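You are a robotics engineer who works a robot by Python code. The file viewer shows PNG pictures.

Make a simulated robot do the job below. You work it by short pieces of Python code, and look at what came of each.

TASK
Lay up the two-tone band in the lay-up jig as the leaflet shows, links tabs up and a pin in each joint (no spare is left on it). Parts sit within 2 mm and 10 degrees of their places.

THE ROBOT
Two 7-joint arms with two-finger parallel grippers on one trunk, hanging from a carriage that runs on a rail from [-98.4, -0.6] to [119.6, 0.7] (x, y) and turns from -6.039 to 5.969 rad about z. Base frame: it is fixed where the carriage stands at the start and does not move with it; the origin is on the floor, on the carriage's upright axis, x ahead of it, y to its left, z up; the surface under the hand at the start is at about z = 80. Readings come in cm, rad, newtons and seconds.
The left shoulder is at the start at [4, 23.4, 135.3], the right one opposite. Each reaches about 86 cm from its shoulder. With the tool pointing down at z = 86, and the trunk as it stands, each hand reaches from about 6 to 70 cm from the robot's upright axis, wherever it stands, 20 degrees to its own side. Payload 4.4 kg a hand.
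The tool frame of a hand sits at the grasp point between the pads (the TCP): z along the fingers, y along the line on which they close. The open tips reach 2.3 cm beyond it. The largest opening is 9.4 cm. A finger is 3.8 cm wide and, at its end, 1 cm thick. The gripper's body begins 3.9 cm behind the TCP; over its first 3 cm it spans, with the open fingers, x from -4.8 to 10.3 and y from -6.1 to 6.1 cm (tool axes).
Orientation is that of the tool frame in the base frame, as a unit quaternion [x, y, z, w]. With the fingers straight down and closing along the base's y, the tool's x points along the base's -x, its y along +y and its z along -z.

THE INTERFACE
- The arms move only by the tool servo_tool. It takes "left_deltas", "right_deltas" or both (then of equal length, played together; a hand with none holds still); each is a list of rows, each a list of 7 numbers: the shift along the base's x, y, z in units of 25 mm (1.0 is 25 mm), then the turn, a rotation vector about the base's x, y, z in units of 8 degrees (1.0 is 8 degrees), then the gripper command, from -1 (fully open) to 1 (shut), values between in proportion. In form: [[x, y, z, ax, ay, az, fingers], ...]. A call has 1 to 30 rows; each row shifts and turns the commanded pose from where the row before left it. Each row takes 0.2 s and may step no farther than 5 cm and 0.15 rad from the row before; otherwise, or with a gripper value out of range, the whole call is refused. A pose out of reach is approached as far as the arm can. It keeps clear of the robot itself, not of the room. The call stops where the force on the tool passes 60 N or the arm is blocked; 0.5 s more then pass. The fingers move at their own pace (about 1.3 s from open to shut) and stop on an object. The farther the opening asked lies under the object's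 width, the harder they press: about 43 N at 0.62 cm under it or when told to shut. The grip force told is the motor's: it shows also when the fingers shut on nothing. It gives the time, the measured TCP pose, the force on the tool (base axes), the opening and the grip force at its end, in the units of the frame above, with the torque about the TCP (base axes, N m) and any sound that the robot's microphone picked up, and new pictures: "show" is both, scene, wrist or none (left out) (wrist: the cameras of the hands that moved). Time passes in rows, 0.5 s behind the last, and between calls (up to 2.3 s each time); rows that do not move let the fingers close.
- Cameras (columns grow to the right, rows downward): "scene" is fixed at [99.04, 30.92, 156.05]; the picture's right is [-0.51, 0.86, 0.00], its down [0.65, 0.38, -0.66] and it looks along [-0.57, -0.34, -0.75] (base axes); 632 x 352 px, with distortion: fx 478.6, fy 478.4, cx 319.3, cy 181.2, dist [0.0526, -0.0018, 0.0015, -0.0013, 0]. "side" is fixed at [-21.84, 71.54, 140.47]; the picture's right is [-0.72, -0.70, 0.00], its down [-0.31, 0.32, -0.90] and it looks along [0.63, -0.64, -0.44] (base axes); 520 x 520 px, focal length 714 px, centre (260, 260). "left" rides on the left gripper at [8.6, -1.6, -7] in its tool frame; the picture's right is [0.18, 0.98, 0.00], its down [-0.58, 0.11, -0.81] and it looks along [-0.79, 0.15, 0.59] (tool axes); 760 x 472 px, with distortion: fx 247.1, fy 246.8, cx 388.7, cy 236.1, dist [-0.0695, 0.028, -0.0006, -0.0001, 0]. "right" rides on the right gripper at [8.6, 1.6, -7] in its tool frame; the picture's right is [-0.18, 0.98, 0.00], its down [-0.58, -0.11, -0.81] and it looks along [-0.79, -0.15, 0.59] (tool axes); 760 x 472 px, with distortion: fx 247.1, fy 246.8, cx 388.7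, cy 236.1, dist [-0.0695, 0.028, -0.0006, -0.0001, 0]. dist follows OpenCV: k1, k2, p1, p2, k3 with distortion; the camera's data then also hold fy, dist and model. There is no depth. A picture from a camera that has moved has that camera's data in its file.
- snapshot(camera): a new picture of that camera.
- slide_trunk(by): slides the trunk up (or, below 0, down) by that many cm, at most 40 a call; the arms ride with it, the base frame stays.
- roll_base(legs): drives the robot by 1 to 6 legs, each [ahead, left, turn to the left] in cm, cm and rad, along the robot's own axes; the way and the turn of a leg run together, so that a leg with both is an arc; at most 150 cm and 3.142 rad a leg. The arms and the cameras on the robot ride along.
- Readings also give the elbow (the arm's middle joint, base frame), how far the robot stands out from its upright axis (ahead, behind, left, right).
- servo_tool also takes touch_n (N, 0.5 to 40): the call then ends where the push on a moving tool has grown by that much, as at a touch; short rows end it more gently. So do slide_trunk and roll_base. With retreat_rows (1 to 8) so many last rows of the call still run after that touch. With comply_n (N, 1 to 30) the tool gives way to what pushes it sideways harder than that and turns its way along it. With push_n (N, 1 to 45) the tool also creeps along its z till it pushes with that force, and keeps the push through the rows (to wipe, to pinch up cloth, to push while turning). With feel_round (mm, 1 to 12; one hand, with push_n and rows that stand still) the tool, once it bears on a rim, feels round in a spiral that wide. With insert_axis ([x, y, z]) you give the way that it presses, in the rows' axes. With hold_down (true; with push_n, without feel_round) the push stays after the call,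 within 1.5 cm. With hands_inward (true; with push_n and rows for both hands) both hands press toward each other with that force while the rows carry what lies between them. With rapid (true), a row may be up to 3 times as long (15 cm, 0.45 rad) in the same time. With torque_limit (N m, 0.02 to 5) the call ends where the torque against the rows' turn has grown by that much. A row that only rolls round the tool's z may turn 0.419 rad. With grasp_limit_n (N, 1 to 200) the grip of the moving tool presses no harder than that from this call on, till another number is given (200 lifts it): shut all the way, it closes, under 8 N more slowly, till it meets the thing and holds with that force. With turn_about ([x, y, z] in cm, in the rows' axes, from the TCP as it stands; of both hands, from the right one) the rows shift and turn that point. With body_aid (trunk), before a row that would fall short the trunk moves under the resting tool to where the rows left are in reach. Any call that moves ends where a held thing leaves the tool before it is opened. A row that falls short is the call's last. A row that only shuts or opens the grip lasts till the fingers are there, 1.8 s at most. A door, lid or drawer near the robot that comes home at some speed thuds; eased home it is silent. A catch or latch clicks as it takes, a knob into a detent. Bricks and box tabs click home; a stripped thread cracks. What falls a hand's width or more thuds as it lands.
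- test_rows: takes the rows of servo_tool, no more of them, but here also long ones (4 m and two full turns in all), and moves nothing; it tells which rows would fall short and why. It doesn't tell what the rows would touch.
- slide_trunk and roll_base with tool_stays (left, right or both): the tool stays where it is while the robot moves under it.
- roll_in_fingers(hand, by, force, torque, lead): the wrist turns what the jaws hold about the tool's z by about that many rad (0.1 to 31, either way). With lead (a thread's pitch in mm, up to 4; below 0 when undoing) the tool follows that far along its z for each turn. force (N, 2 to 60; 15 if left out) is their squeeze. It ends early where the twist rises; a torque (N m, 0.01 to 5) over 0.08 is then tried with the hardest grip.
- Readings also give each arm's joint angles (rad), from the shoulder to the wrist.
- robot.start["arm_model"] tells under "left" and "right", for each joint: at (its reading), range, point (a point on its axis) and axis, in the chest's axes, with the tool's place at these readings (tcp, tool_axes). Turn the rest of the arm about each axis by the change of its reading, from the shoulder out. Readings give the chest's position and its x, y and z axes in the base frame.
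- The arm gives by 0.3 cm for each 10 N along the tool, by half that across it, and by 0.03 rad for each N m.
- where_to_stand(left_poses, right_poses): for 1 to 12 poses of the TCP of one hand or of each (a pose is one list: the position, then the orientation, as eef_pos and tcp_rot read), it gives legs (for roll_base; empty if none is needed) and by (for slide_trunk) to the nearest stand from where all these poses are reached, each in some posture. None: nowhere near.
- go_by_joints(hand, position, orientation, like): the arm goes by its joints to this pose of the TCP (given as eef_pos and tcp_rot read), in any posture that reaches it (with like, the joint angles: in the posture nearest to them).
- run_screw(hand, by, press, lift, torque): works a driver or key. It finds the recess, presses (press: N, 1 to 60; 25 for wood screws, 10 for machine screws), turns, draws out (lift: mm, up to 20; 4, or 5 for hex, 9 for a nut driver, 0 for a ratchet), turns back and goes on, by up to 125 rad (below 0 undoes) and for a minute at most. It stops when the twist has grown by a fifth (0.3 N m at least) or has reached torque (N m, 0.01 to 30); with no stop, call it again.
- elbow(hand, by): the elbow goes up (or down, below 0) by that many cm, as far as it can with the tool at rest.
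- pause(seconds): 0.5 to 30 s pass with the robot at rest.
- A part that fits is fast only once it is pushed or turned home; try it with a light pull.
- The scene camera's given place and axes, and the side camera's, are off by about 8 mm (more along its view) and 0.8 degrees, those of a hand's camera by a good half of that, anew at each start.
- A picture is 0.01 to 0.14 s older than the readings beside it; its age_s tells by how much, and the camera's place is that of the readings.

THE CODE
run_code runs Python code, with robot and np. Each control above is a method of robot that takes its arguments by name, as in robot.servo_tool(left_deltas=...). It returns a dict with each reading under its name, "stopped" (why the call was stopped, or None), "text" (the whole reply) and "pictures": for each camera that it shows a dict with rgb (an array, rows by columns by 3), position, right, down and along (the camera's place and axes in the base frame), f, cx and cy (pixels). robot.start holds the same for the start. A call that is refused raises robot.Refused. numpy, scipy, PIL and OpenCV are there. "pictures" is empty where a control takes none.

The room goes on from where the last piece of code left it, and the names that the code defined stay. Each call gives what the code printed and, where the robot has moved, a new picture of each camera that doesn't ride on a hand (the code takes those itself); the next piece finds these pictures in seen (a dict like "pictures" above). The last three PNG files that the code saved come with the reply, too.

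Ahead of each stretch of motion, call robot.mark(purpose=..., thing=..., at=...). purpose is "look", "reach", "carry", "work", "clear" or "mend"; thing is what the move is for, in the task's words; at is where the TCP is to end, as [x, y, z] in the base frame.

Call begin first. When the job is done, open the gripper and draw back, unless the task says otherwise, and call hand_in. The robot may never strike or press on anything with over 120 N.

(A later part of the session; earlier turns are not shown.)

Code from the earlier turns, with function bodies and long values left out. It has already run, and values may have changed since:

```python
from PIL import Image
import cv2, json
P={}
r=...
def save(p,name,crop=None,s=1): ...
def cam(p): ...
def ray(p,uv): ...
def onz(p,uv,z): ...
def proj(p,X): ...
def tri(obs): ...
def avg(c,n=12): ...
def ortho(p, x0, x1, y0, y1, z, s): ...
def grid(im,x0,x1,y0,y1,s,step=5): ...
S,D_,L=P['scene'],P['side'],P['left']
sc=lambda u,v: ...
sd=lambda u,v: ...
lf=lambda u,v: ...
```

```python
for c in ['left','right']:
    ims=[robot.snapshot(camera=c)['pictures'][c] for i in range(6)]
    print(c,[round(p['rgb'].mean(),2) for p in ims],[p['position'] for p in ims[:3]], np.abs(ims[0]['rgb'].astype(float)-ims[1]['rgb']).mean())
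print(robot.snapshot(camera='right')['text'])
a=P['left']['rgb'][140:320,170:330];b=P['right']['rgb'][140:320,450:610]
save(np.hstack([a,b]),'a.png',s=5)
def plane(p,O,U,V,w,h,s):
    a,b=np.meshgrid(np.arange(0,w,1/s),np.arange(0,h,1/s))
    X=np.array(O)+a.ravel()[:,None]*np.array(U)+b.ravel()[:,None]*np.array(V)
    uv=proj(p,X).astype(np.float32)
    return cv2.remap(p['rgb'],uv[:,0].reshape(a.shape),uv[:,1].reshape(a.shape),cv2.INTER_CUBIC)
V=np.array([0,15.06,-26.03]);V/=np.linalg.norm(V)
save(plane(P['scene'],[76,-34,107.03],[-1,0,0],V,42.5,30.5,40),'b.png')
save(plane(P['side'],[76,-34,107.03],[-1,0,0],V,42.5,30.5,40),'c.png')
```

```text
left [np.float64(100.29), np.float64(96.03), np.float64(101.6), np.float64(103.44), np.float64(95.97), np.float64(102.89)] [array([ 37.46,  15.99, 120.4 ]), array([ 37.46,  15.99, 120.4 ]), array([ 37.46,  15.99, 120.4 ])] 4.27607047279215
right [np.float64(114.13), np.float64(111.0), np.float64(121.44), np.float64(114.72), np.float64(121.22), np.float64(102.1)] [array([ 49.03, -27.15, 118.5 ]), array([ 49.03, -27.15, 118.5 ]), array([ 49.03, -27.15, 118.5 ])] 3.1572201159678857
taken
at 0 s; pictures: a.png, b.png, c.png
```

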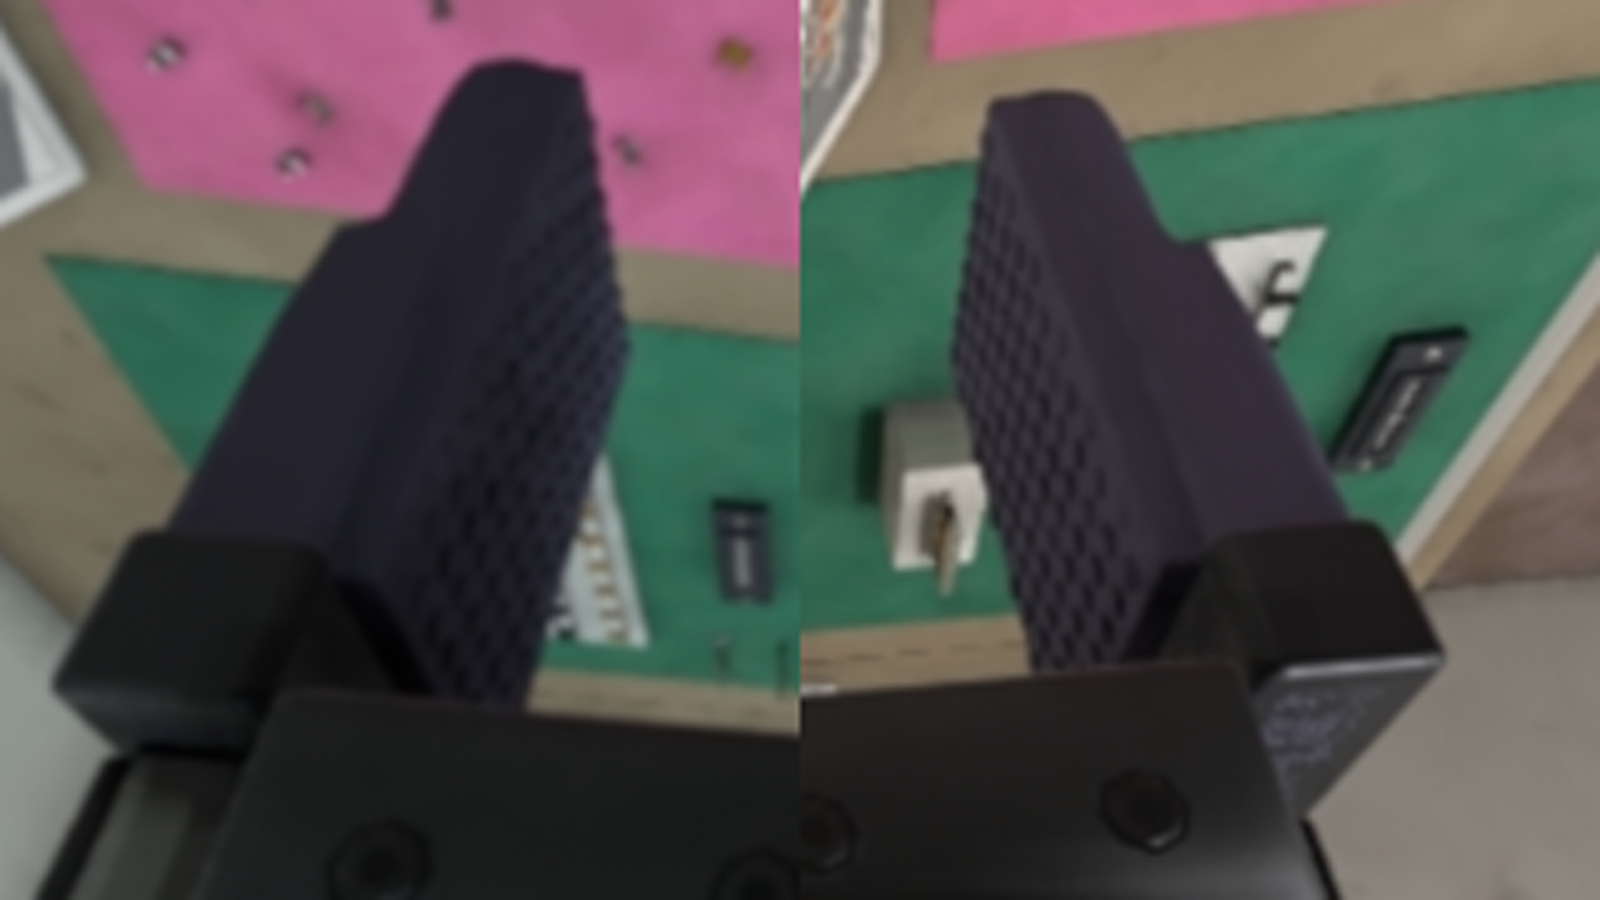

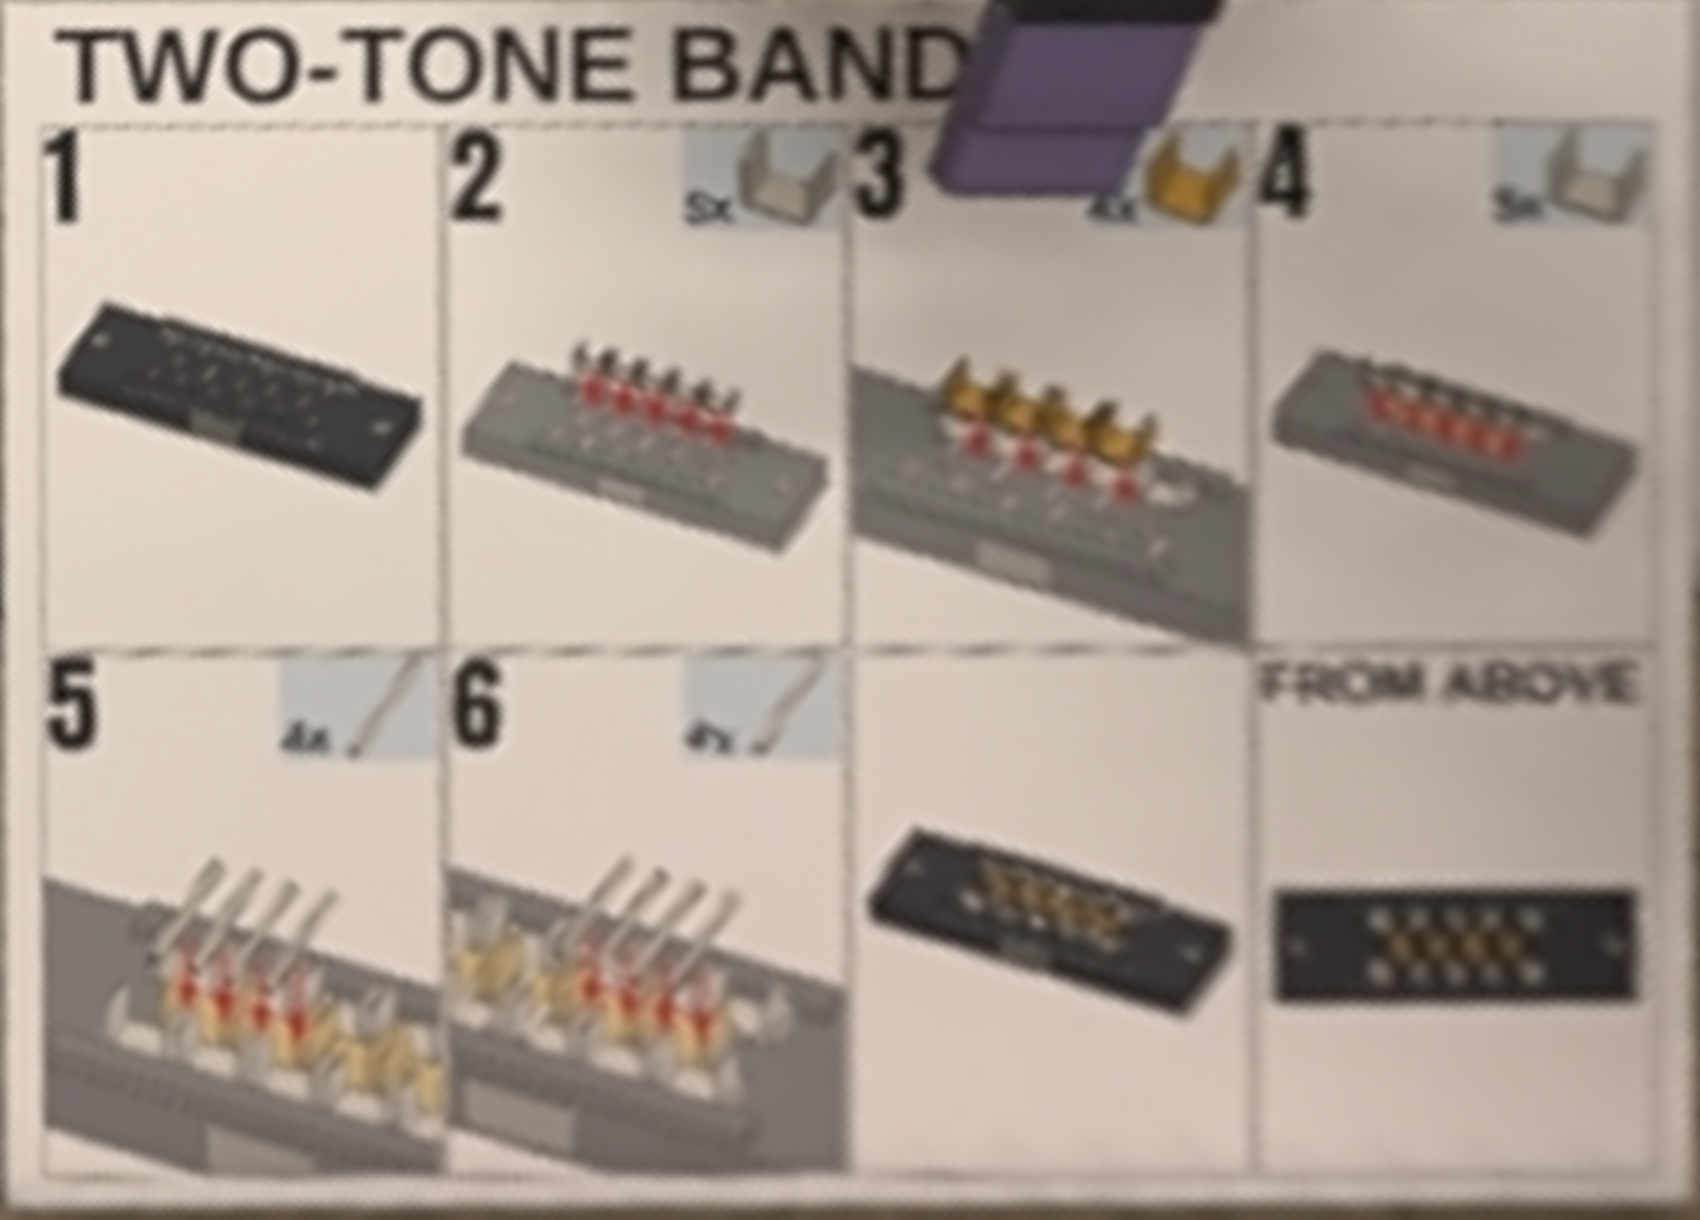

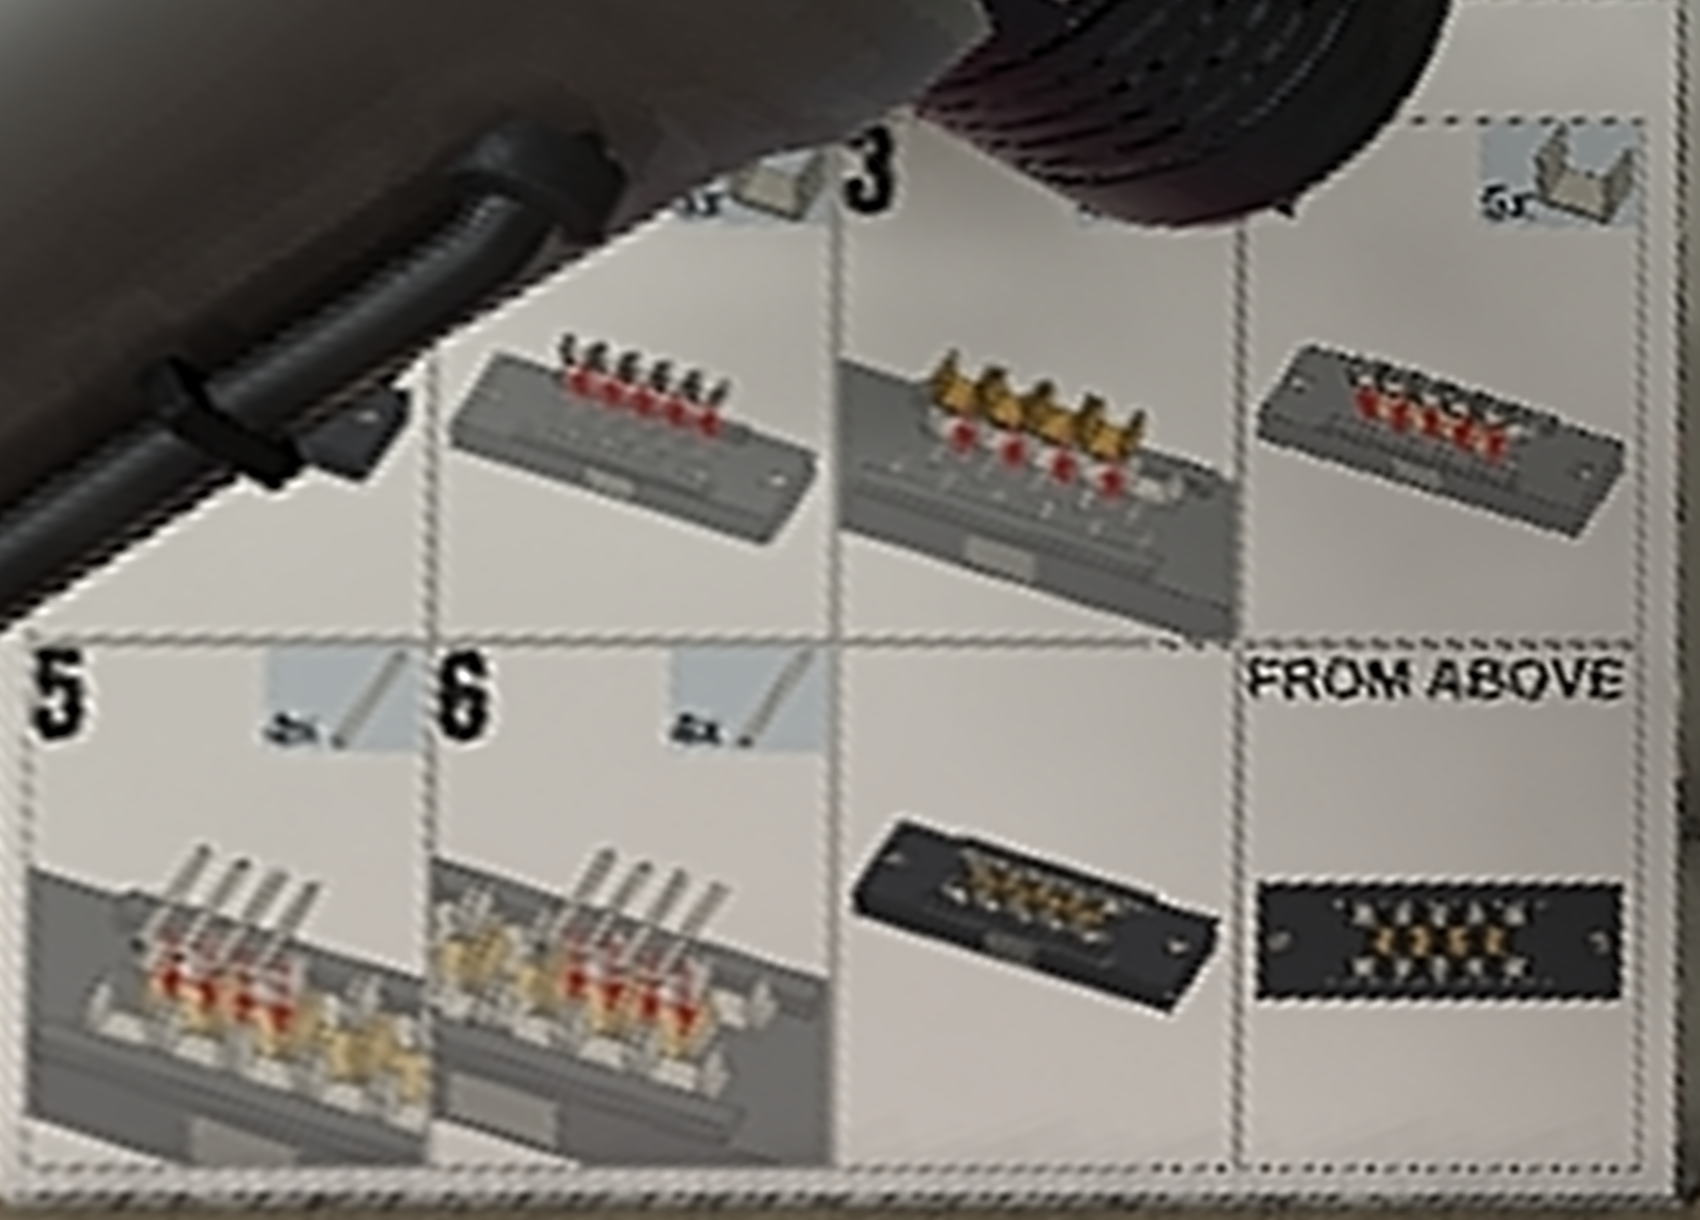

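```python
save(plane(P['right'],[76-13,-34+V[1]*2,107.03+V[2]*2],[-1,0,0],V,16,12,90),'a.png')
save(P['right'],'b.png',(480,0,720,150),7)
from scipy.spatial.transform import Rotation as Rot
def Rtool(yaw,tilt=0):
    # yaw: heading (deg) of the tool's x (camera side); tilt: lean about tool y (deg), + lowers the camera-side corner
    a=np.radians(yaw)
    x=np.array([np.cos(a),np.sin(a),0]);z=np.array([0,0,-1.]);y=np.cross(z,x)
    return Rot.from_matrix(np.c_[x,y,z])*Rot.from_rotvec([0,-np.radians(tilt),0])
def test(hand,p0,R0,wps):
    rows=[]
    for p,R in wps:
        rows.append(list((np.array(p)-p0)/2.5)+list(np.degrees((R*R0.inv()).as_rotvec())/8)+[-1]);p0=np.array(p);R0=R
    return robot.test_rows(**{hand+'_deltas':[[float(v) for v in r] for r in rows]})
p0=np.array(robot.start['right_eef_pos']);R0=Rot.from_quat(robot.start['right_tcp_rot'])
r=test('right',p0,R0,[([57,-10,104],Rtool(135)),([55,2,92],Rtool(90)),([55,7,85],Rtool(90)),([54,-2,83],Rtool(70)),([62,-4,83],Rtool(120)),([71,3,83],Rtool(90))])
print(r['text'])
print(robot.where_to_stand(right_poses=[list(p)+list(Rtool(y).as_quat()) for p,y in [([55,8,85],90),([72,3,83],90),([70,-14,83],45),([37,-9,83],110),([66,8,83],135)]]))
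```

```text
right hand would fall short: row 1, 2, 3, 4, 5, 6 (row 1: the arm would meet the robot's body; short by 20.0 cm and 0.785 rad; no clear posture reaches the last pose from here; with body_aid the robot looks for a place from which the rows are in reach)
{'stopped': None, 'text': 'legs: [[29.39, 0.18, 0.0]]\nby: -10.0', 'legs': [[29.39, 0.18, 0.0]], 'by': -10.0, 'pictures': {}}
at 0 s; pictures: scene, side, a.png, b.png
```

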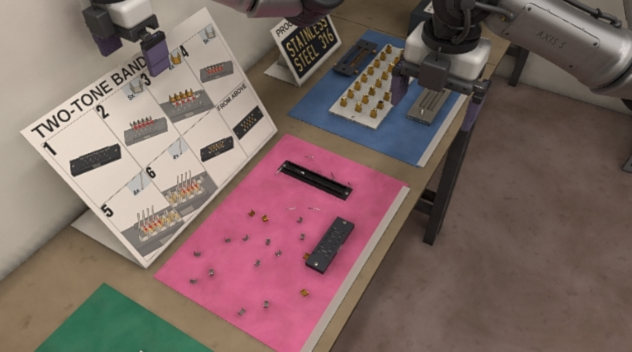

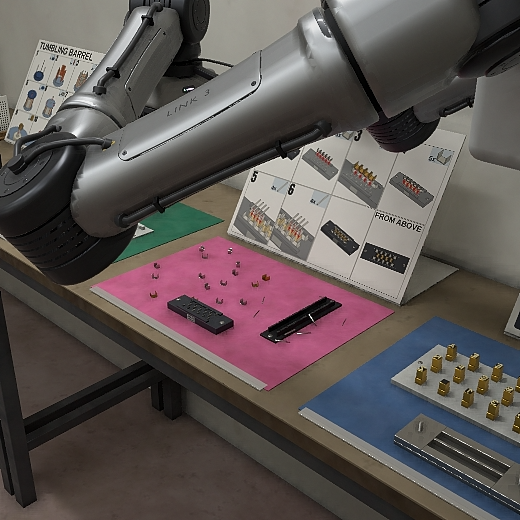

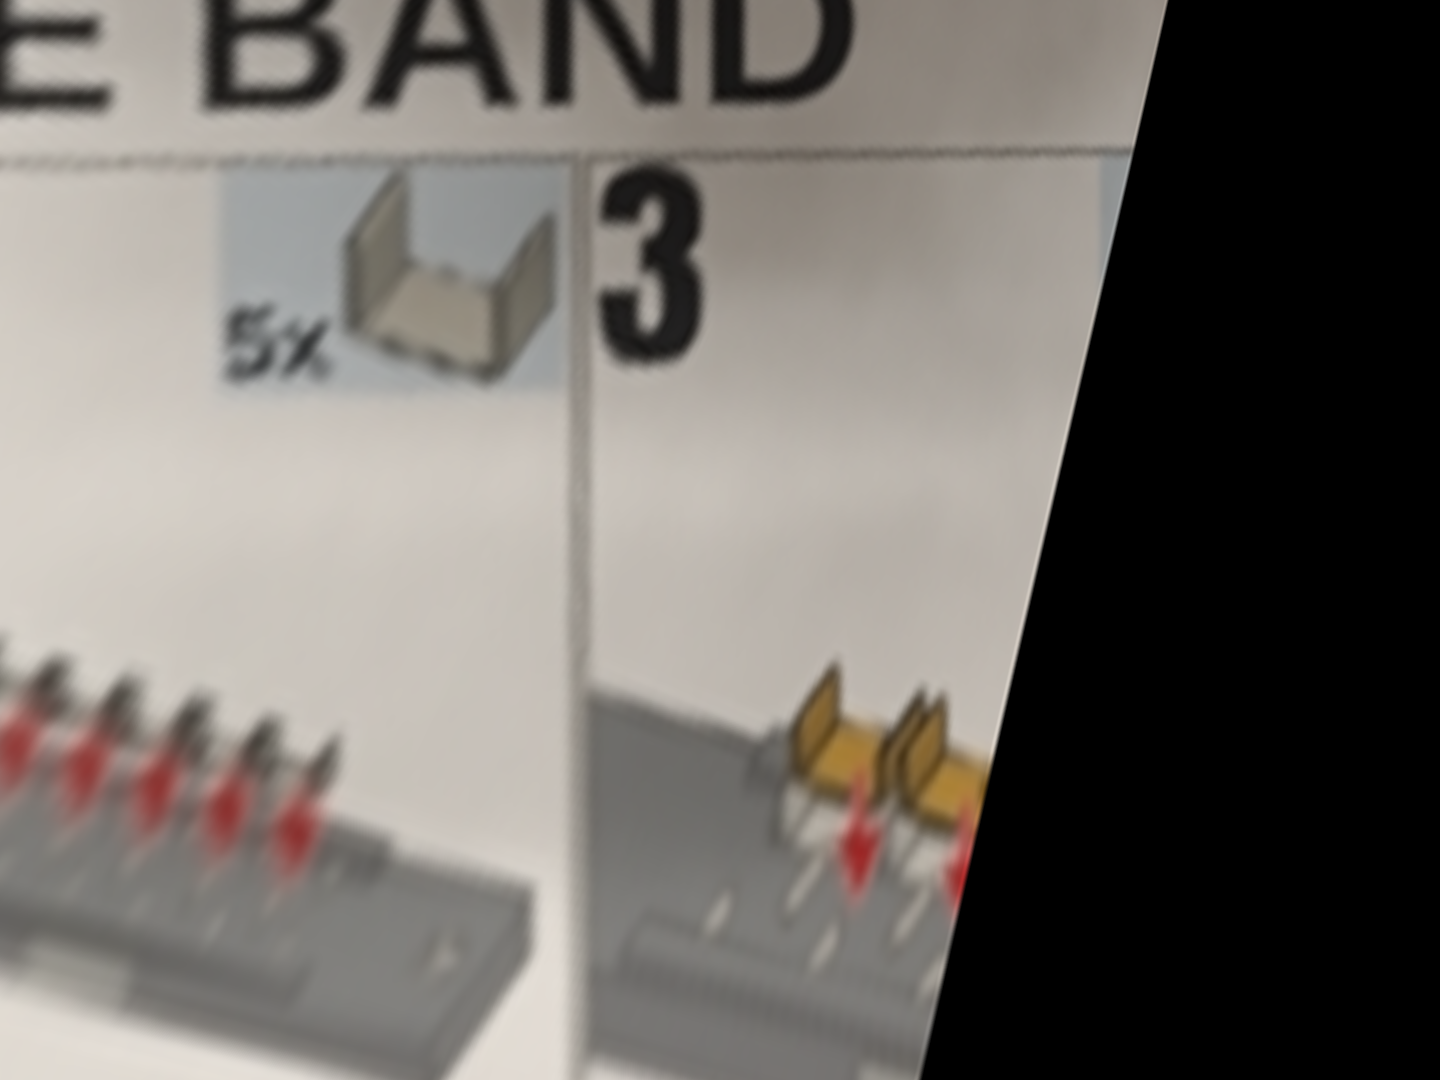

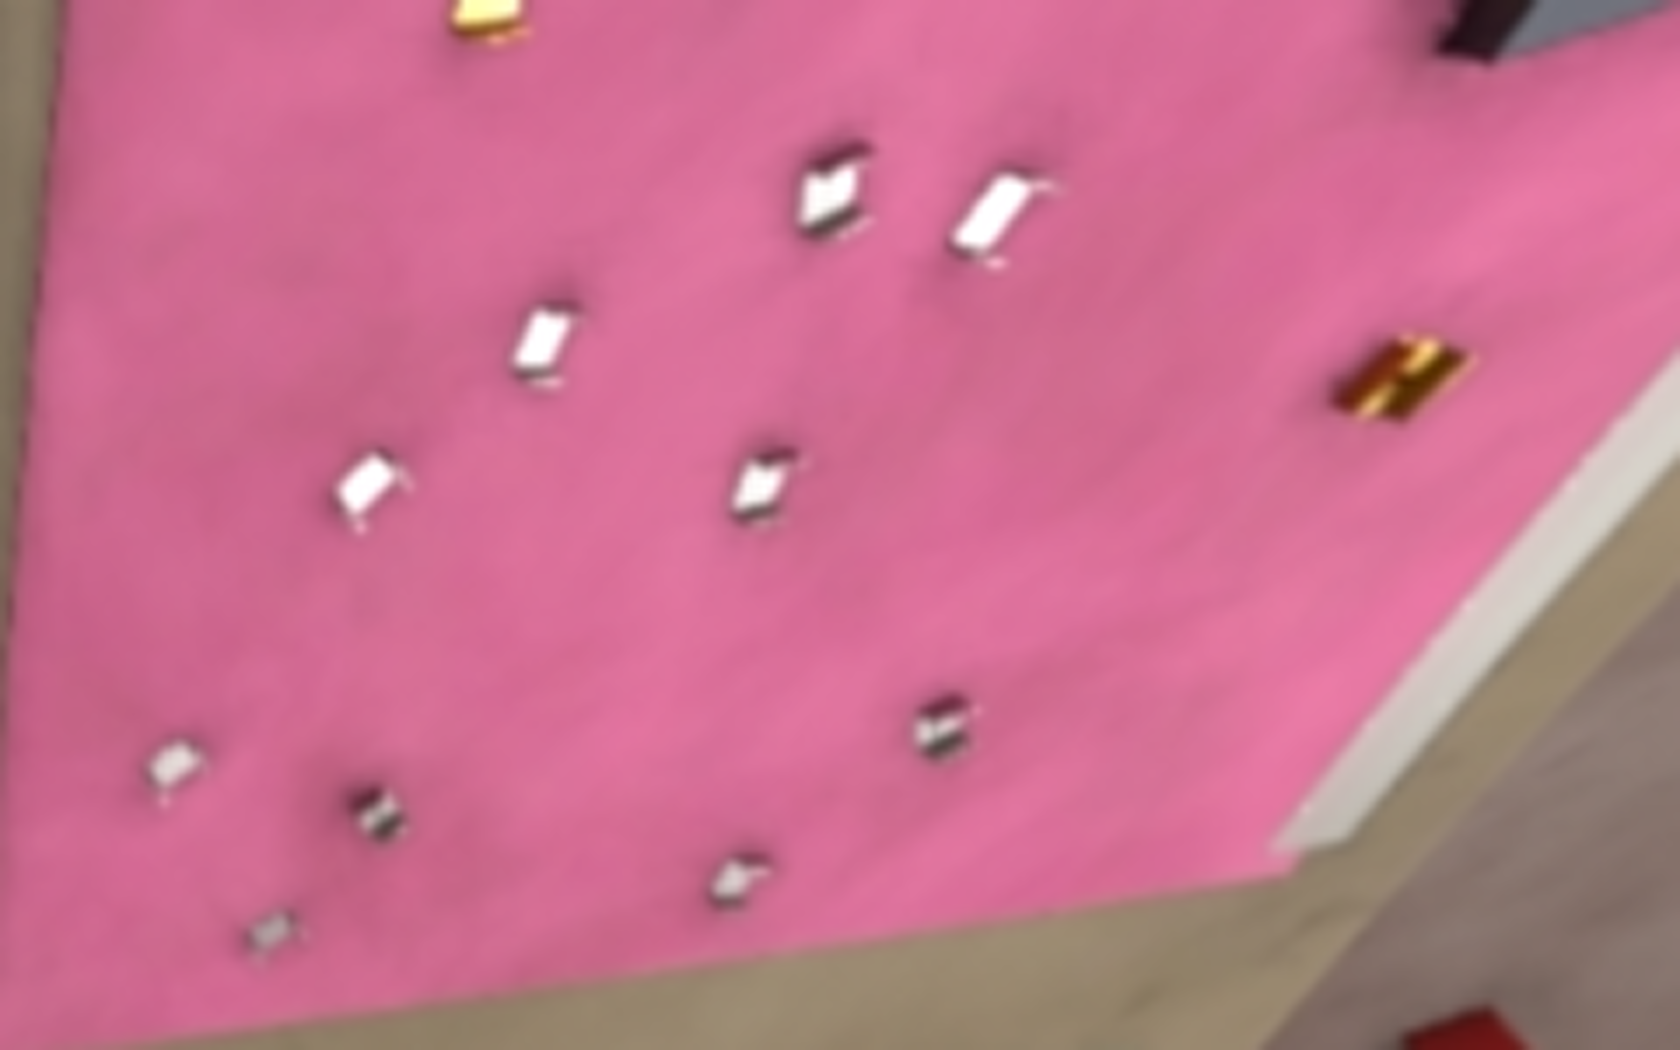

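```python
print('wall',onz(P['scene'],[[2,278],[70,222],[265,60]],80.9))
C,d=ray(P['side'],[[500,160],[470,140]]);
for di in d:
    t=-(C[:2]@di[:2])/(di[:2]@di[:2]);print('trunk',C+t*di)
AM=robot.start['arm_model']
def fk(hand,q):
    m=AM[hand];T=np.eye(4);pts=[]
    for i in range(7):
        a=np.array(m['axis'][i]);a=a/np.linalg.norm(a);p=np.array(m['point'][i])
        pts.append(T[:3,:3]@p+T[:3,3])
        R=Rot.from_rotvec(a*(q[i]-m['at'][i])).as_matrix()
        Ti=np.eye(4);Ti[:3,:3]=R;Ti[:3,3]=p-R@p;T=T@Ti
    return T[:3,:3]@np.array(m['tcp'])+T[:3,3],T[:3,:3]@Rot.from_matrix(np.array(m['tool_axes']).T).as_matrix(),np.array(pts)
from scipy.optimize import least_squares
def ik(hand,p,R,base,q0,w=0.02):
    bx,th,bz=base;Rb=Rot.from_rotvec([0,0,th]).as_matrix();o=np.array([bx,0,bz])
    pc=Rb.T@(np.array(p)-o);Rc=Rb.T@R.as_matrix()
    rg=np.array(AM[hand]['range']);mid=rg.mean(1);half=(rg[:,1]-rg[:,0])/2
    def f(q):
        a,b,_=fk(hand,q)
        return np.r_[(a-pc)/10,Rot.from_matrix(b@Rc.T).as_rotvec(),w*((q-mid)/half)**2*np.sign(q-mid)]
    s=least_squares(f,np.clip(q0,rg[:,0]+1e-3,rg[:,1]-1e-3),bounds=(rg[:,0],rg[:,1]))
    a,b,pts=fk(hand,s.x)
    return s.x,np.linalg.norm(a-pc),pts@Rb.T+o,np.min(np.minimum(s.x-rg[:,0],rg[:,1]-s.x))
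T=[([55,6,85],90),([71,3,83.5],90),([71,-9,83.5],120),([64,-11,83.5],45),([37,-9,83],110),([66,8,83],160),([54,-2,83],50),([44,-12,83],0),([40,2,83],45)]
for base in [(20,0,135.3),(20,.5,135.3),(10,.5,135.3),(15,.8,135.3),(20,1.0,135.3),(15,.5,128),(10,.8,128)]:
    print(base)
    for p,y in T:
        q,e,pts,m=ik('right',p,Rtool(y),base,np.array(AM['right']['at']))
        print('  ',p,y,np.round(q,2),round(e,2),np.round(pts[3]),round(m,2))
```

```text
wall [[ 89.4746962  -38.75513235  80.9       ]
 [ 75.45914123 -38.55200937  80.9       ]
 [ 12.38541172 -37.25586546  80.9       ]]
trunk [  9.50125698   4.4377233  117.43901002]
trunk [ 12.12301161   6.31225202 119.39250451]
(20, 0, 135.3)
   [55, 6, 85] 90 [ 0.27 -0.02 -0.94  1.54  0.21 -1.71  2.52] 0.0 [ 36. -20. 100.] 0.3
   [71, 3, 83.5] 90 [ 0.7  -0.02 -1.1   0.99  0.61 -1.4   2.44] 0.0 [ 49. -20. 108.] 0.38
   [71, -9, 83.5] 120 [ 0.73  0.3  -1.23  1.24  0.8  -1.36  1.93] 0.0 [ 49. -32. 109.] 0.65
   [64, -11, 83.5] 45 [ 0.17 -0.01 -0.34  1.53  0.04 -1.69  2.7 ] 0.0 [ 33. -22.  99.] 0.3
   [37, -9, 83] 110 [-0.3   0.34 -0.8   2.08  0.01 -1.64  2.08] 0.0 [ 16. -34. 100.] 0.37
   [66, 8, 83] 160 [ 0.77 -0.03 -1.41  1.05  0.78 -1.33  1.47] 0.0 [ 50. -19. 109.] 0.37
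   [54, -2, 83] 50 [-0.04 -0.12 -0.5   1.68 -0.12 -1.7   2.75] 0.0 [ 25. -18.  98.] 0.25
   [44, -12, 83] 0 [-0.45 -0.4  -0.04  2.02 -0.38 -1.54  3.  ] 0.0 [ 12.  -9. 103.] 0.0
   [40, 2, 83] 45 [-0.4  -0.18 -0.61  1.86 -0.37 -1.61  2.86] 0.0 [ 12. -15. 101.] 0.14
(20, 0.5, 135.3)
   [55, 6, 85] 90 [-0.07  0.08 -0.43  1.87  0.05 -1.77  2.51] 0.0 [ 36. -20.  98.] 0.24
   [71, 3, 83.5] 90 [ 0.26  0.32 -0.46  1.52  0.39 -1.61  2.49] 0.0 [ 50. -22. 101.] 0.39
   [71, -9, 83.5] 120 [ 0.29  0.81 -0.82  1.67  0.78 -1.33  2.18] 0.0 [ 56. -36. 110.] 0.68
   [64, -11, 83.5] 45 [-0.15 -0.02  0.22  1.87  0.02 -1.72  2.64] 0.0 [ 33. -20.  98.] 0.28
   [37, -9, 83] 110 [-0.67  0.32 -0.49  2.2  -0.07 -1.48  2.3 ] 0.0 [ 22. -37. 105.] 0.31
   [66, 8, 83] 160 [ 0.61  0.52 -1.22  1.54  0.76 -1.36  1.81] 0.0 [ 60. -23. 108.] 0.64
   [54, -2, 83] 50 [-0.29 -0.1  -0.08  1.97 -0.12 -1.68  2.8 ] 0.0 [ 26. -19.  99.] 0.2
   [44, -12, 83] 0 [ 0.13  0.93 -1.37  2.19  0.31 -1.3  -1.28] 0.0 [ 52. -42. 111.] 0.32
   [40, 2, 83] 45 [-0.58 -0.24 -0.3   2.05 -0.36 -1.53  3.  ] 0.0 [ 15. -18. 103.] 0.0
(10, 0.5, 135.3)
   [55, 6, 85] 90 [ 0.16  0.22 -0.45  1.67  0.27 -1.72  2.53] 0.0 [ 36. -20.  99.] 0.29
   [71, 3, 83.5] 90 [ 0.53  0.38 -0.62  1.15  0.6  -1.45  2.41] 0.0 [ 48. -20. 106.] 0.56
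   [71, -9, 83.5] 120 [ 0.54  0.76 -0.92  1.32  0.94 -1.26  1.97] 0.0 [ 51. -32. 111.] 0.75
   [64, -11, 83.5] 45 [ 0.12  0.    0.34  1.59 -0.04 -1.7   2.51] 0.0 [ 32. -16.  98.] 0.3
   [37, -9, 83] 110 [-0.46  0.4  -0.4   2.14  0.16 -1.56  2.26] 0.0 [ 20. -37. 103.] 0.37
   [66, 8, 83] 160 [ 0.74  0.47 -1.2   1.22  0.9  -1.28  1.56] 0.0 [ 53. -20. 111.] 0.73
   [54, -2, 83] 50 [-0.06 -0.06  0.04  1.77 -0.05 -1.71  2.72] 0.0 [ 25. -16.  98.] 0.28
   [44, -12, 83] 0 [ 0.31  1.   -1.33  2.07  0.56 -1.19 -1.45] 0.0 [ 46. -41. 114.] 0.45
   [40, 2, 83] 45 [-0.33 -0.17 -0.18  1.96 -0.22 -1.65  2.95] 0.0 [ 13. -17. 100.] 0.05
(15, 0.8, 135.3)
   [55, 6, 85] 90 [-0.19  0.15 -0.09  1.96  0.13 -1.75  2.51] 0.0 [ 35. -20.  98.] 0.25
   [71, 3, 83.5] 90 [ 0.04  0.41 -0.04  1.59  0.41 -1.62  2.42] 0.0 [ 48. -21. 101.] 0.39
   [71, -9, 83.5] 120 [-0.02  1.1  -0.61  1.7   0.94 -1.09  2.28] 0.0 [ 59. -35. 117.] 0.72
   [64, -11, 83.5] 45 [ 0.34  1.28 -1.31  1.89  0.84 -0.85 -2.28] 0.0 [ 63. -34. 123.] 0.62
   [37, -9, 83] 110 [-0.83  0.25 -0.21  2.24  0.01 -1.38  2.34] 0.0 [ 23. -37. 108.] 0.28
   [66, 8, 83] 160 [ 0.42  0.82 -1.    1.64  0.83 -1.27  1.86] 0.0 [ 62. -22. 111.] 0.74
   [54, -2, 83] 50 [-0.34 -0.1   0.26  2.03 -0.01 -1.67  2.79] 0.0 [ 26. -18.  99.] 0.21
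   [44, -12, 83] 0 [-0.02  1.13 -1.3   2.21  0.25 -1.1  -1.  ] 0.0 [ 58. -36. 117.] 0.31
   [40, 2, 83] 45 [ 0.36  0.78 -1.54  2.13  0.39 -1.37 -1.66] 0.0 [ 59. -23. 108.] 0.38
(20, 1.0, 135.3)
   [55, 6, 85] 90 [-0.43  0.07  0.04  2.13  0.08 -1.7   2.57] 0.0 [ 37. -21. 100.] 0.31
   [71, 3, 83.5] 90 [-0.25  0.28  0.27  1.84  0.33 -1.66  2.39] 0.0 [ 48. -20. 100.] 0.35
   [71, -9, 83.5] 120 [-0.59  0.5   0.33  1.9   0.6  -1.43  1.93] 0.0 [ 49. -33. 107.] 0.56
   [64, -11, 83.5] 45 [ 0.04  1.4  -1.3   2.05  0.49 -0.71 -1.78] 0.0 [ 73. -28. 126.] 0.47
   [37, -9, 83] 110 [-1.03  0.16 -0.25  2.24 -0.14 -1.21  2.54] 0.0 [ 30. -38. 114.] 0.12
   [66, 8, 83] 160 [ 0.08  0.97 -0.8   1.87  0.73 -1.23  2.09] 0.0 [ 69. -22. 112.] 0.64
   [54, -2, 83] 50 [ 0.17  1.12 -1.37  2.16  0.4  -1.09 -1.73] 0.0 [ 71. -24. 117.] 0.35
   [44, -12, 83] 0 [-0.19  1.08 -1.39  2.24 -0.03 -1.15 -0.65] 0.0 [ 67. -29. 115.] 0.27
   [40, 2, 83] 45 [ 0.15  0.77 -1.47  2.19  0.22 -1.43 -1.46] 0.0 [ 64. -18. 107.] 0.32
(15, 0.5, 128)
   [55, 6, 85] 90 [ 0.12  0.22 -0.48  1.96  0.27 -1.96  2.64] 0.0 [ 39. -21.  92.] 0.05
   [71, 3, 83.5] 90 [ 0.53  0.55 -0.77  1.55  0.75 -1.61  2.69] 0.0 [ 55. -25. 101.] 0.32
   [71, -9, 83.5] 120 [ 0.57  0.94 -1.01  1.7   1.   -1.35  2.21] 0.0 [ 56. -37. 109.] 0.66
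   [64, -11, 83.5] 45 [ 0.03 -0.04  0.32  1.93 -0.05 -1.95  2.52] 0.0 [ 33. -16.  91.] 0.06
   [37, -9, 83] 110 [-0.57  0.37 -0.43  2.41  0.05 -1.74  2.28] 0.0 [ 21. -37.  97.] 0.1
   [66, 8, 83] 160 [ 0.84  0.61 -1.34  1.6   0.97 -1.39  1.83] 0.0 [ 60. -23. 107.] 0.62
   [54, -2, 83] 50 [-0.15 -0.12 -0.    2.08 -0.12 -1.93  2.71] 0.0 [ 26. -16.  91.] 0.08
   [44, -12, 83] 0 [ 0.32  1.06 -1.36  2.36  0.51 -1.37 -1.3 ] 0.0 [ 51. -43. 108.] 0.16
   [40, 2, 83] 45 [-0.45 -0.23 -0.29  2.22 -0.33 -1.82  2.95] 0.0 [ 14. -17.  94.] 0.06
(10, 0.8, 128)
   [55, 6, 85] 90 [-0.05  0.37 -0.14  2.06  0.38 -1.92  2.68] 0.0 [ 40. -22.  93.] 0.09
   [71, 3, 83.5] 90 [ 0.27  0.85 -0.48  1.63  0.87 -1.5   2.72] 0.0 [ 56. -26. 104.] 0.28
   [71, -9, 83.5] 120 [ 0.22  1.28 -0.8   1.73  1.16 -1.09  2.26] 0.0 [ 58. -34. 116.] 0.75
   [64, -11, 83.5] 45 [ 0.35  1.41 -1.14  1.95  1.05 -0.93 -2.46] 0.0 [ 59. -36. 120.] 0.55
   [37, -9, 83] 110 [-0.79  0.3  -0.08  2.45  0.15 -1.63  2.3 ] 0.0 [ 21. -38. 100.] 0.07
   [66, 8, 83] 160 [ 0.64  0.95 -1.12  1.7   1.02 -1.3   1.84] 0.0 [ 61. -23. 110.] 0.71
   [54, -2, 83] 50 [-0.18 -0.11  0.38  2.14 -0.03 -1.93  2.66] 0.0 [ 25. -14.  91.] 0.08
   [44, -12, 83] 0 [ 0.06  1.33 -1.23  2.38  0.44 -1.11 -1.06] 0.0 [ 56. -37. 116.] 0.14
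   [40, 2, 83] 45 [ 0.55  0.93 -1.55  2.31  0.57 -1.42 -1.67] 0.0 [ 59. -24. 107.] 0.2
at 0 s; pictures: none, as the robot has not moved
```

```python
from scipy.special import erf
def edgefit(prof):
    x=np.arange(len(prof))
    s=least_squares(lambda a:a[0]+a[1]*.5*(1+erf((x-a[2])/a[3]/2**.5))-prof,[prof[0],prof[-1]-prof[0],len(prof)/2,1.])
    return np.round(s.x,2)
for c,cols,r0 in [('left',[400,420,440],(278,302)),('right',[340,350,360],(275,298))]:
    for u in cols:
        pr=P[c]['rgb'][r0[0]:r0[1],u,1].astype(float);print(c,edgefit(pr),pr.astype(int))
TL=[([55,6,85],90),([71,3,83.5],90),([71,-9,83.5],120),([64,-11,83.5],45),([37,-9,83],110),([66,8,83],160),([54,-2,83],50),([44,-12,83],0),([40,2,83],45),([44,-12,83],180)]
for base in [(20,0,135.3),(20,-.3,135.3),(12,-.3,135.3),(20,0,128)]:
    print(base);q=np.array(AM['left']['at'])
    for p,y in TL:
        q0=np.array([.4,.4,-.9,1.6,.8,-1.6,1.1+np.radians(y-180)])
        q,e,pts,m=ik('left',p,Rtool(y),base,q0)
        print('  ',p,y,np.round(q,2),round(e,2),np.round(pts[3]),round(m,2))
```

```text
left [110.16 -85.55  14.1    0.8 ] [ 82  94 103 108 111 115 117 118 117 117 117 117 116 103  71  37  24  24
  24  25  25  25  25  25]
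left [107.04 -84.    15.8    0.8 ] [ 87  85  89  98 104 108 110 112 114 116 117 117 118 118 113  92  57  29
  22  23  23  23  24  23]
left [103.74 -79.85  17.14   0.76] [ 77  75  75  80  94 104 108 111 114 116 117 118 118 118 119 115 100  68
  36  24  23  24  24  24]
right [ 171.38 -135.07   11.69    0.68] [170 170 170 171 171 172 172 172 172 173 172 149  82  36  36  37  37  37
  36  37  37  37  36]
right [ 169.23 -134.11   10.95    0.69] [168 168 169 170 169 169 169 169 170 171 158  98  44  33  34  35  35  35
  35  36  36  36  36]
right [ 168.17 -133.34   10.22    0.8 ] [168 168 168 168 168 168 168 168 169 160 115  58  33  34  35  35  36  36
  36  35  35  35  34]
(20, 0, 135.3)
   [55, 6, 85] 90 [ 0.73  0.45 -1.56  1.77  0.75 -1.39 -0.17] 0.0 [ 47.  37. 109.] 0.61
   [71, 3, 83.5] 90 [ 0.84  0.19 -1.42  1.14  0.91 -1.28 -0.58] 0.0 [ 52.  27. 111.] 0.59
   [71, -9, 83.5] 120 [ 0.85 -0.15 -1.39  0.77  0.86 -1.26 -0.08] 0.0 [ 52.  15. 112.] 0.25
   [64, -11, 83.5] 45 [ 0.81 -0.08 -1.51  1.06  0.83 -1.32 -1.15] 0.0 [ 51.  17. 110.] 0.32
   [37, -9, 83] 110 [ 0.4   0.09 -1.63  1.73  0.39 -1.62  0.43] 0.0 [ 38.  24. 101.] 0.39
   [66, 8, 83] 160 [ 0.77  0.37 -1.43  1.41  0.85 -1.3   0.73] 0.0 [ 49.  34. 110.] 0.7
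   [54, -2, 83] 50 [ 0.71  0.24 -1.59  1.6   0.72 -1.4  -0.82] 0.0 [ 48.  29. 107.] 0.61
   [44, -12, 83] 0 [ 0.62 -0.   -1.7   1.55  0.62 -1.48 -1.47] 0.0 [ 45.  20. 105.] 0.4
   [40, 2, 83] 45 [ 0.45  0.38 -1.6   1.94  0.43 -1.55 -0.76] 0.0 [ 39.  34. 103.] 0.46
   [44, -12, 83] 180 [ 0.46  0.   -1.52  1.55  0.46 -1.57  1.52] 0.0 [ 41.  20. 102.] 0.4
(20, -0.3, 135.3)
   [55, 6, 85] 90 [ 0.57  0.71 -1.43  1.95  0.68 -1.37  0.01] 0.0 [ 53.  37. 110.] 0.56
   [71, 3, 83.5] 90 [ 0.76  0.56 -1.35  1.44  0.91 -1.26 -0.35] 0.0 [ 58.  31. 111.] 0.75
   [71, -9, 83.5] 120 [ 0.83  0.26 -1.4   1.18  0.92 -1.28  0.21] 0.0 [ 59.  19. 111.] 0.66
   [64, -11, 83.5] 45 [ 0.81  0.26 -1.49  1.36  0.87 -1.31 -0.89] 0.0 [ 58.  20. 110.] 0.66
   [37, -9, 83] 110 [ 0.43  0.23 -1.61  1.84  0.42 -1.59  0.7 ] 0.0 [ 47.  22. 101.] 0.42
   [66, 8, 83] 160 [ 0.62  0.7  -1.31  1.65  0.82 -1.27  0.93] 0.0 [ 55.  36. 111.] 0.74
   [54, -2, 83] 50 [ 0.63  0.5  -1.51  1.79  0.67 -1.38 -0.61] 0.0 [ 55.  30. 108.] 0.62
   [44, -12, 83] 0 [ 0.65  0.2  -1.68  1.71  0.63 -1.46 -1.22] 0.0 [ 53.  19. 105.] 0.55
   [40, 2, 83] 45 [ 0.32  0.54 -1.5   2.05  0.36 -1.53 -0.57] 0.0 [ 46.  34. 103.] 0.46
   [44, -12, 83] 180 [ 0.44  0.2  -1.44  1.71  0.47 -1.58  1.73] 0.0 [ 48.  20. 102.] 0.43
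(12, -0.3, 135.3)
   [55, 6, 85] 90 [ 0.68  0.7  -1.4   1.77  0.82 -1.31 -0.16] 0.0 [ 48.  36. 112.] 0.7
   [71, 3, 83.5] 90 [ 0.82  0.45 -1.28  1.12  0.99 -1.23 -0.6 ] 0.0 [ 52.  26. 112.] 0.77
   [71, -9, 83.5] 120 [ 0.89  0.13 -1.27  0.78  0.95 -1.23 -0.09] 0.0 [ 52.  14. 112.] 0.53
   [64, -11, 83.5] 45 [ 0.86  0.2  -1.41  1.08  0.94 -1.26 -1.13] 0.0 [ 51.  17. 111.] 0.6
   [37, -9, 83] 110 [ 0.59  0.28 -1.6   1.78  0.58 -1.49  0.63] 0.0 [ 44.  22. 105.] 0.52
   [66, 8, 83] 160 [ 0.72  0.62 -1.27  1.39  0.94 -1.23  0.72] 0.0 [ 49.  33. 112.] 0.77
   [54, -2, 83] 50 [ 0.72  0.49 -1.46  1.61  0.8  -1.31 -0.78] 0.0 [ 49.  29. 110.] 0.69
   [44, -12, 83] 0 [ 0.75  0.23 -1.64  1.6   0.75 -1.37 -1.37] 0.0 [ 48.  19. 108.] 0.63
   [40, 2, 83] 45 [ 0.49  0.58 -1.5   1.96  0.54 -1.43 -0.64] 0.0 [ 43.  34. 106.] 0.55
   [44, -12, 83] 180 [ 0.6   0.23 -1.45  1.6   0.63 -1.47  1.65] 0.0 [ 45.  20. 105.] 0.53
(20, 0, 128)
   [55, 6, 85] 90 [ 0.96  0.48 -1.69  1.95  0.91 -1.43 -0.01] 0.0 [ 52.  38. 108.] 0.56
   [71, 3, 83.5] 90 [ 1.    0.27 -1.53  1.35  1.05 -1.35 -0.44] 0.0 [ 55.  30. 108.] 0.65
   [71, -9, 83.5] 120 [ 0.99 -0.05 -1.51  1.05  1.02 -1.37  0.09] 0.0 [ 55.  19. 108.] 0.35
   [64, -11, 83.5] 45 [ 0.98 -0.02 -1.6   1.28  1.   -1.4  -0.99] 0.0 [ 55.  20. 107.] 0.38
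   [37, -9, 83] 110 [ 0.72  0.04 -1.84  1.93  0.68 -1.64  0.76] 0.0 [48. 22. 99.] 0.36
   [66, 8, 83] 160 [ 0.95  0.44 -1.54  1.61  0.99 -1.36  0.87] 0.0 [ 53.  37. 108.] 0.64
   [54, -2, 83] 50 [ 0.93  0.26 -1.72  1.79  0.89 -1.44 -0.64] 0.0 [ 53.  30. 106.] 0.57
   [44, -12, 83] 0 [ 0.85 -0.02 -1.81  1.75  0.82 -1.53 -1.27] 0.0 [ 52.  20. 103.] 0.38
   [40, 2, 83] 45 [ 0.75  0.35 -1.82  2.14  0.64 -1.59 -0.48] 0.0 [ 48.  34. 101.] 0.37
   [44, -12, 83] 180 [ 0.72  0.   -1.68  1.75  0.72 -1.63  1.77] 0.0 [ 48.  20. 100.] 0.38
at 0 s; pictures: none, as the robot has not moved
```

```python
import time
def gv(w): return float(np.clip(1-2*w/9.4,-1,1))
def smooth(n):
    t=np.arange(1,n+1)/n
    return t*t*(3-2*t)
# right arm swung up about the shoulder's pitch axis
ch=np.array(robot.start['chest position'])
pR=np.array(robot.start['right_eef_pos']);RR=Rot.from_quat(robot.start['right_tcp_rot'])
rows=[];pp=pR.copy();Rp=RR
sh=ch+np.array([4,0,0])
for s in smooth(8):
    Q=Rot.from_rotvec([0,-0.36*s,0]);p=sh+Q.apply(pR-sh)+np.array([0,3*s,0]);R=Rot.from_rotvec([0,-0.6*s,0])*RR
    rows.append([float(v) for v in list((p-pp)/2.5)+list(np.degrees((R*Rp.inv()).as_rotvec())/8)+[-1]]);pp=p;Rp=R
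rowsR=rows
print(np.round(rows,2),pp)
print(robot.test_rows(right_deltas=rows)['text'])
```

```text
[[ 0.14  0.05  0.33  0.   -0.18  0.   -1.  ]
 [ 0.36  0.14  0.89 -0.   -0.49 -0.   -1.  ]
 [ 0.44  0.19  1.28 -0.   -0.69 -0.   -1.  ]
 [ 0.41  0.22  1.49  0.   -0.79 -0.   -1.  ]
 [ 0.31  0.22  1.52 -0.   -0.79  0.   -1.  ]
 [ 0.19  0.19  1.34 -0.   -0.69  0.   -1.  ]
 [ 0.09  0.14  0.95 -0.   -0.49 -0.   -1.  ]
 [ 0.02  0.05  0.36  0.   -0.18  0.   -1.  ]] [ 62.51930073 -25.86       131.97139483]
every row is in reach
at 0 s; pictures: scene, side
```

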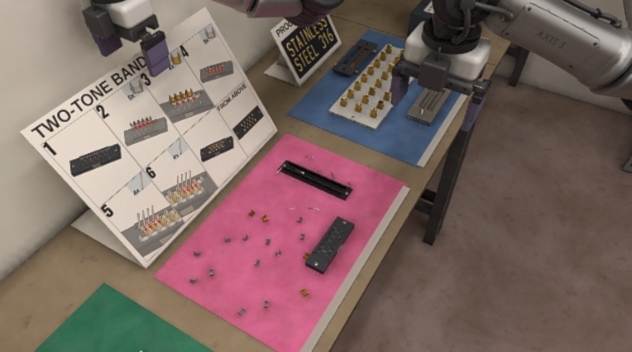

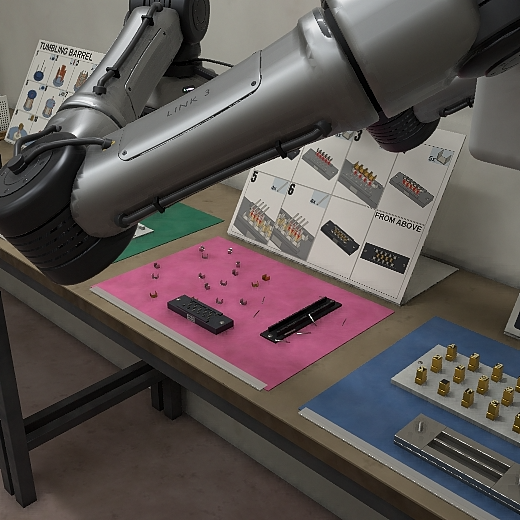

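```python
import pickle
VIEWS=[]
def look(name,st,n=10,c='left'):
    ims=[]
    for i in range(n):
        p=robot.snapshot(camera=c)['pictures'][c]; a=p['rgb'].astype(np.float32); ims.append(a)
    q=dict(p); f=np.mean(ims,0); q['fl']=f.astype(np.float16); q['rgb']=np.clip(f+.5,0,255).astype(np.uint8)
    q['name']=name; q['tcp']=np.array(st[c+'_eef_pos']); q['quat']=np.array(st[c+'_tcp_rot']); q['w']=st[c+'_width']; q['q']=np.array(st[c+'_joint angles'])
    q['chest']=np.array(st['chest position'])
    VIEWS.append(q); return q
v0=look('start',robot.start)
robot.mark(purpose='clear',thing='idle right hand, off the leaflet and the work',at=[62.5,-25.9,132.0])
r=robot.servo_tool(right_deltas=rowsR)
print(r['stopped'],r['right_eef_pos'],r['right_elbow'],r['left_eef_pos'])
v=look('start2',r); print(v['position'],v['along'])
if r['stopped'] is None:
    robot.mark(purpose='reach',thing='links and lay-up jig',at=[68.1,17.7,113.2])
    r=robot.roll_base(legs=[[22,0.13,0]])
    print(r['text'])
    v=look('rolled',r); print(v['position'],v['along'])
    save(v,'a.png')
```

```text
None [62.53, -25.82, 132.22] [36.57, -9.73, 122.25] [46.1, 17.54, 113.17]
[ 37.46  15.99 120.39] [ 0.7928  0.1488 -0.591 ]
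t: 4.1
left_eef_pos: [68.01, 17.61, 113.27]
left_tcp_rot: [0.0, 1.0, -0.001, 0.001]
left_ft_force: [0.8, 0.4, 0.6]
left_ft_torque: [0.02, -0.01, -0.04]
left_width: 9.4
left_grasp_force: 0.0
left_joint angles: [0.888, 0.616, -0.867, 2.014, 1.15, -2.009, 1.107]
left_elbow: [52.02, 42.97, 116.87]
right_eef_pos: [84.3, -25.64, 132.29]
right_tcp_rot: [0.002, 0.956, 0.0, 0.294]
right_ft_force: [-0.5, -0.8, 0.1]
right_ft_torque: [0.0, 0.03, 0.01]
right_width: 9.4
right_grasp_force: 0.1
right_joint angles: [1.122, -0.412, 0.538, 1.717, -0.639, -1.946, -0.593]
right_elbow: [58.5, -9.93, 122.75]
trunk travel left (down, up): [-49.1, 27.9]
robot x, y, heading: [21.9, 0.22, -0.001]
stands out: [65.5, 9.4, 51.1, 32.0]
chest position: [21.74, 0.24, 135.47]
chest axes: [[1.0, -0.0015, 0.0002], [0.0015, 1.0, -0.0001], [-0.0002, 0.0001, 1.0]]
[ 59.38  15.99 120.26] [ 0.7918  0.148  -0.5926]
at 4 s; pictures: scene, side, a.png
```

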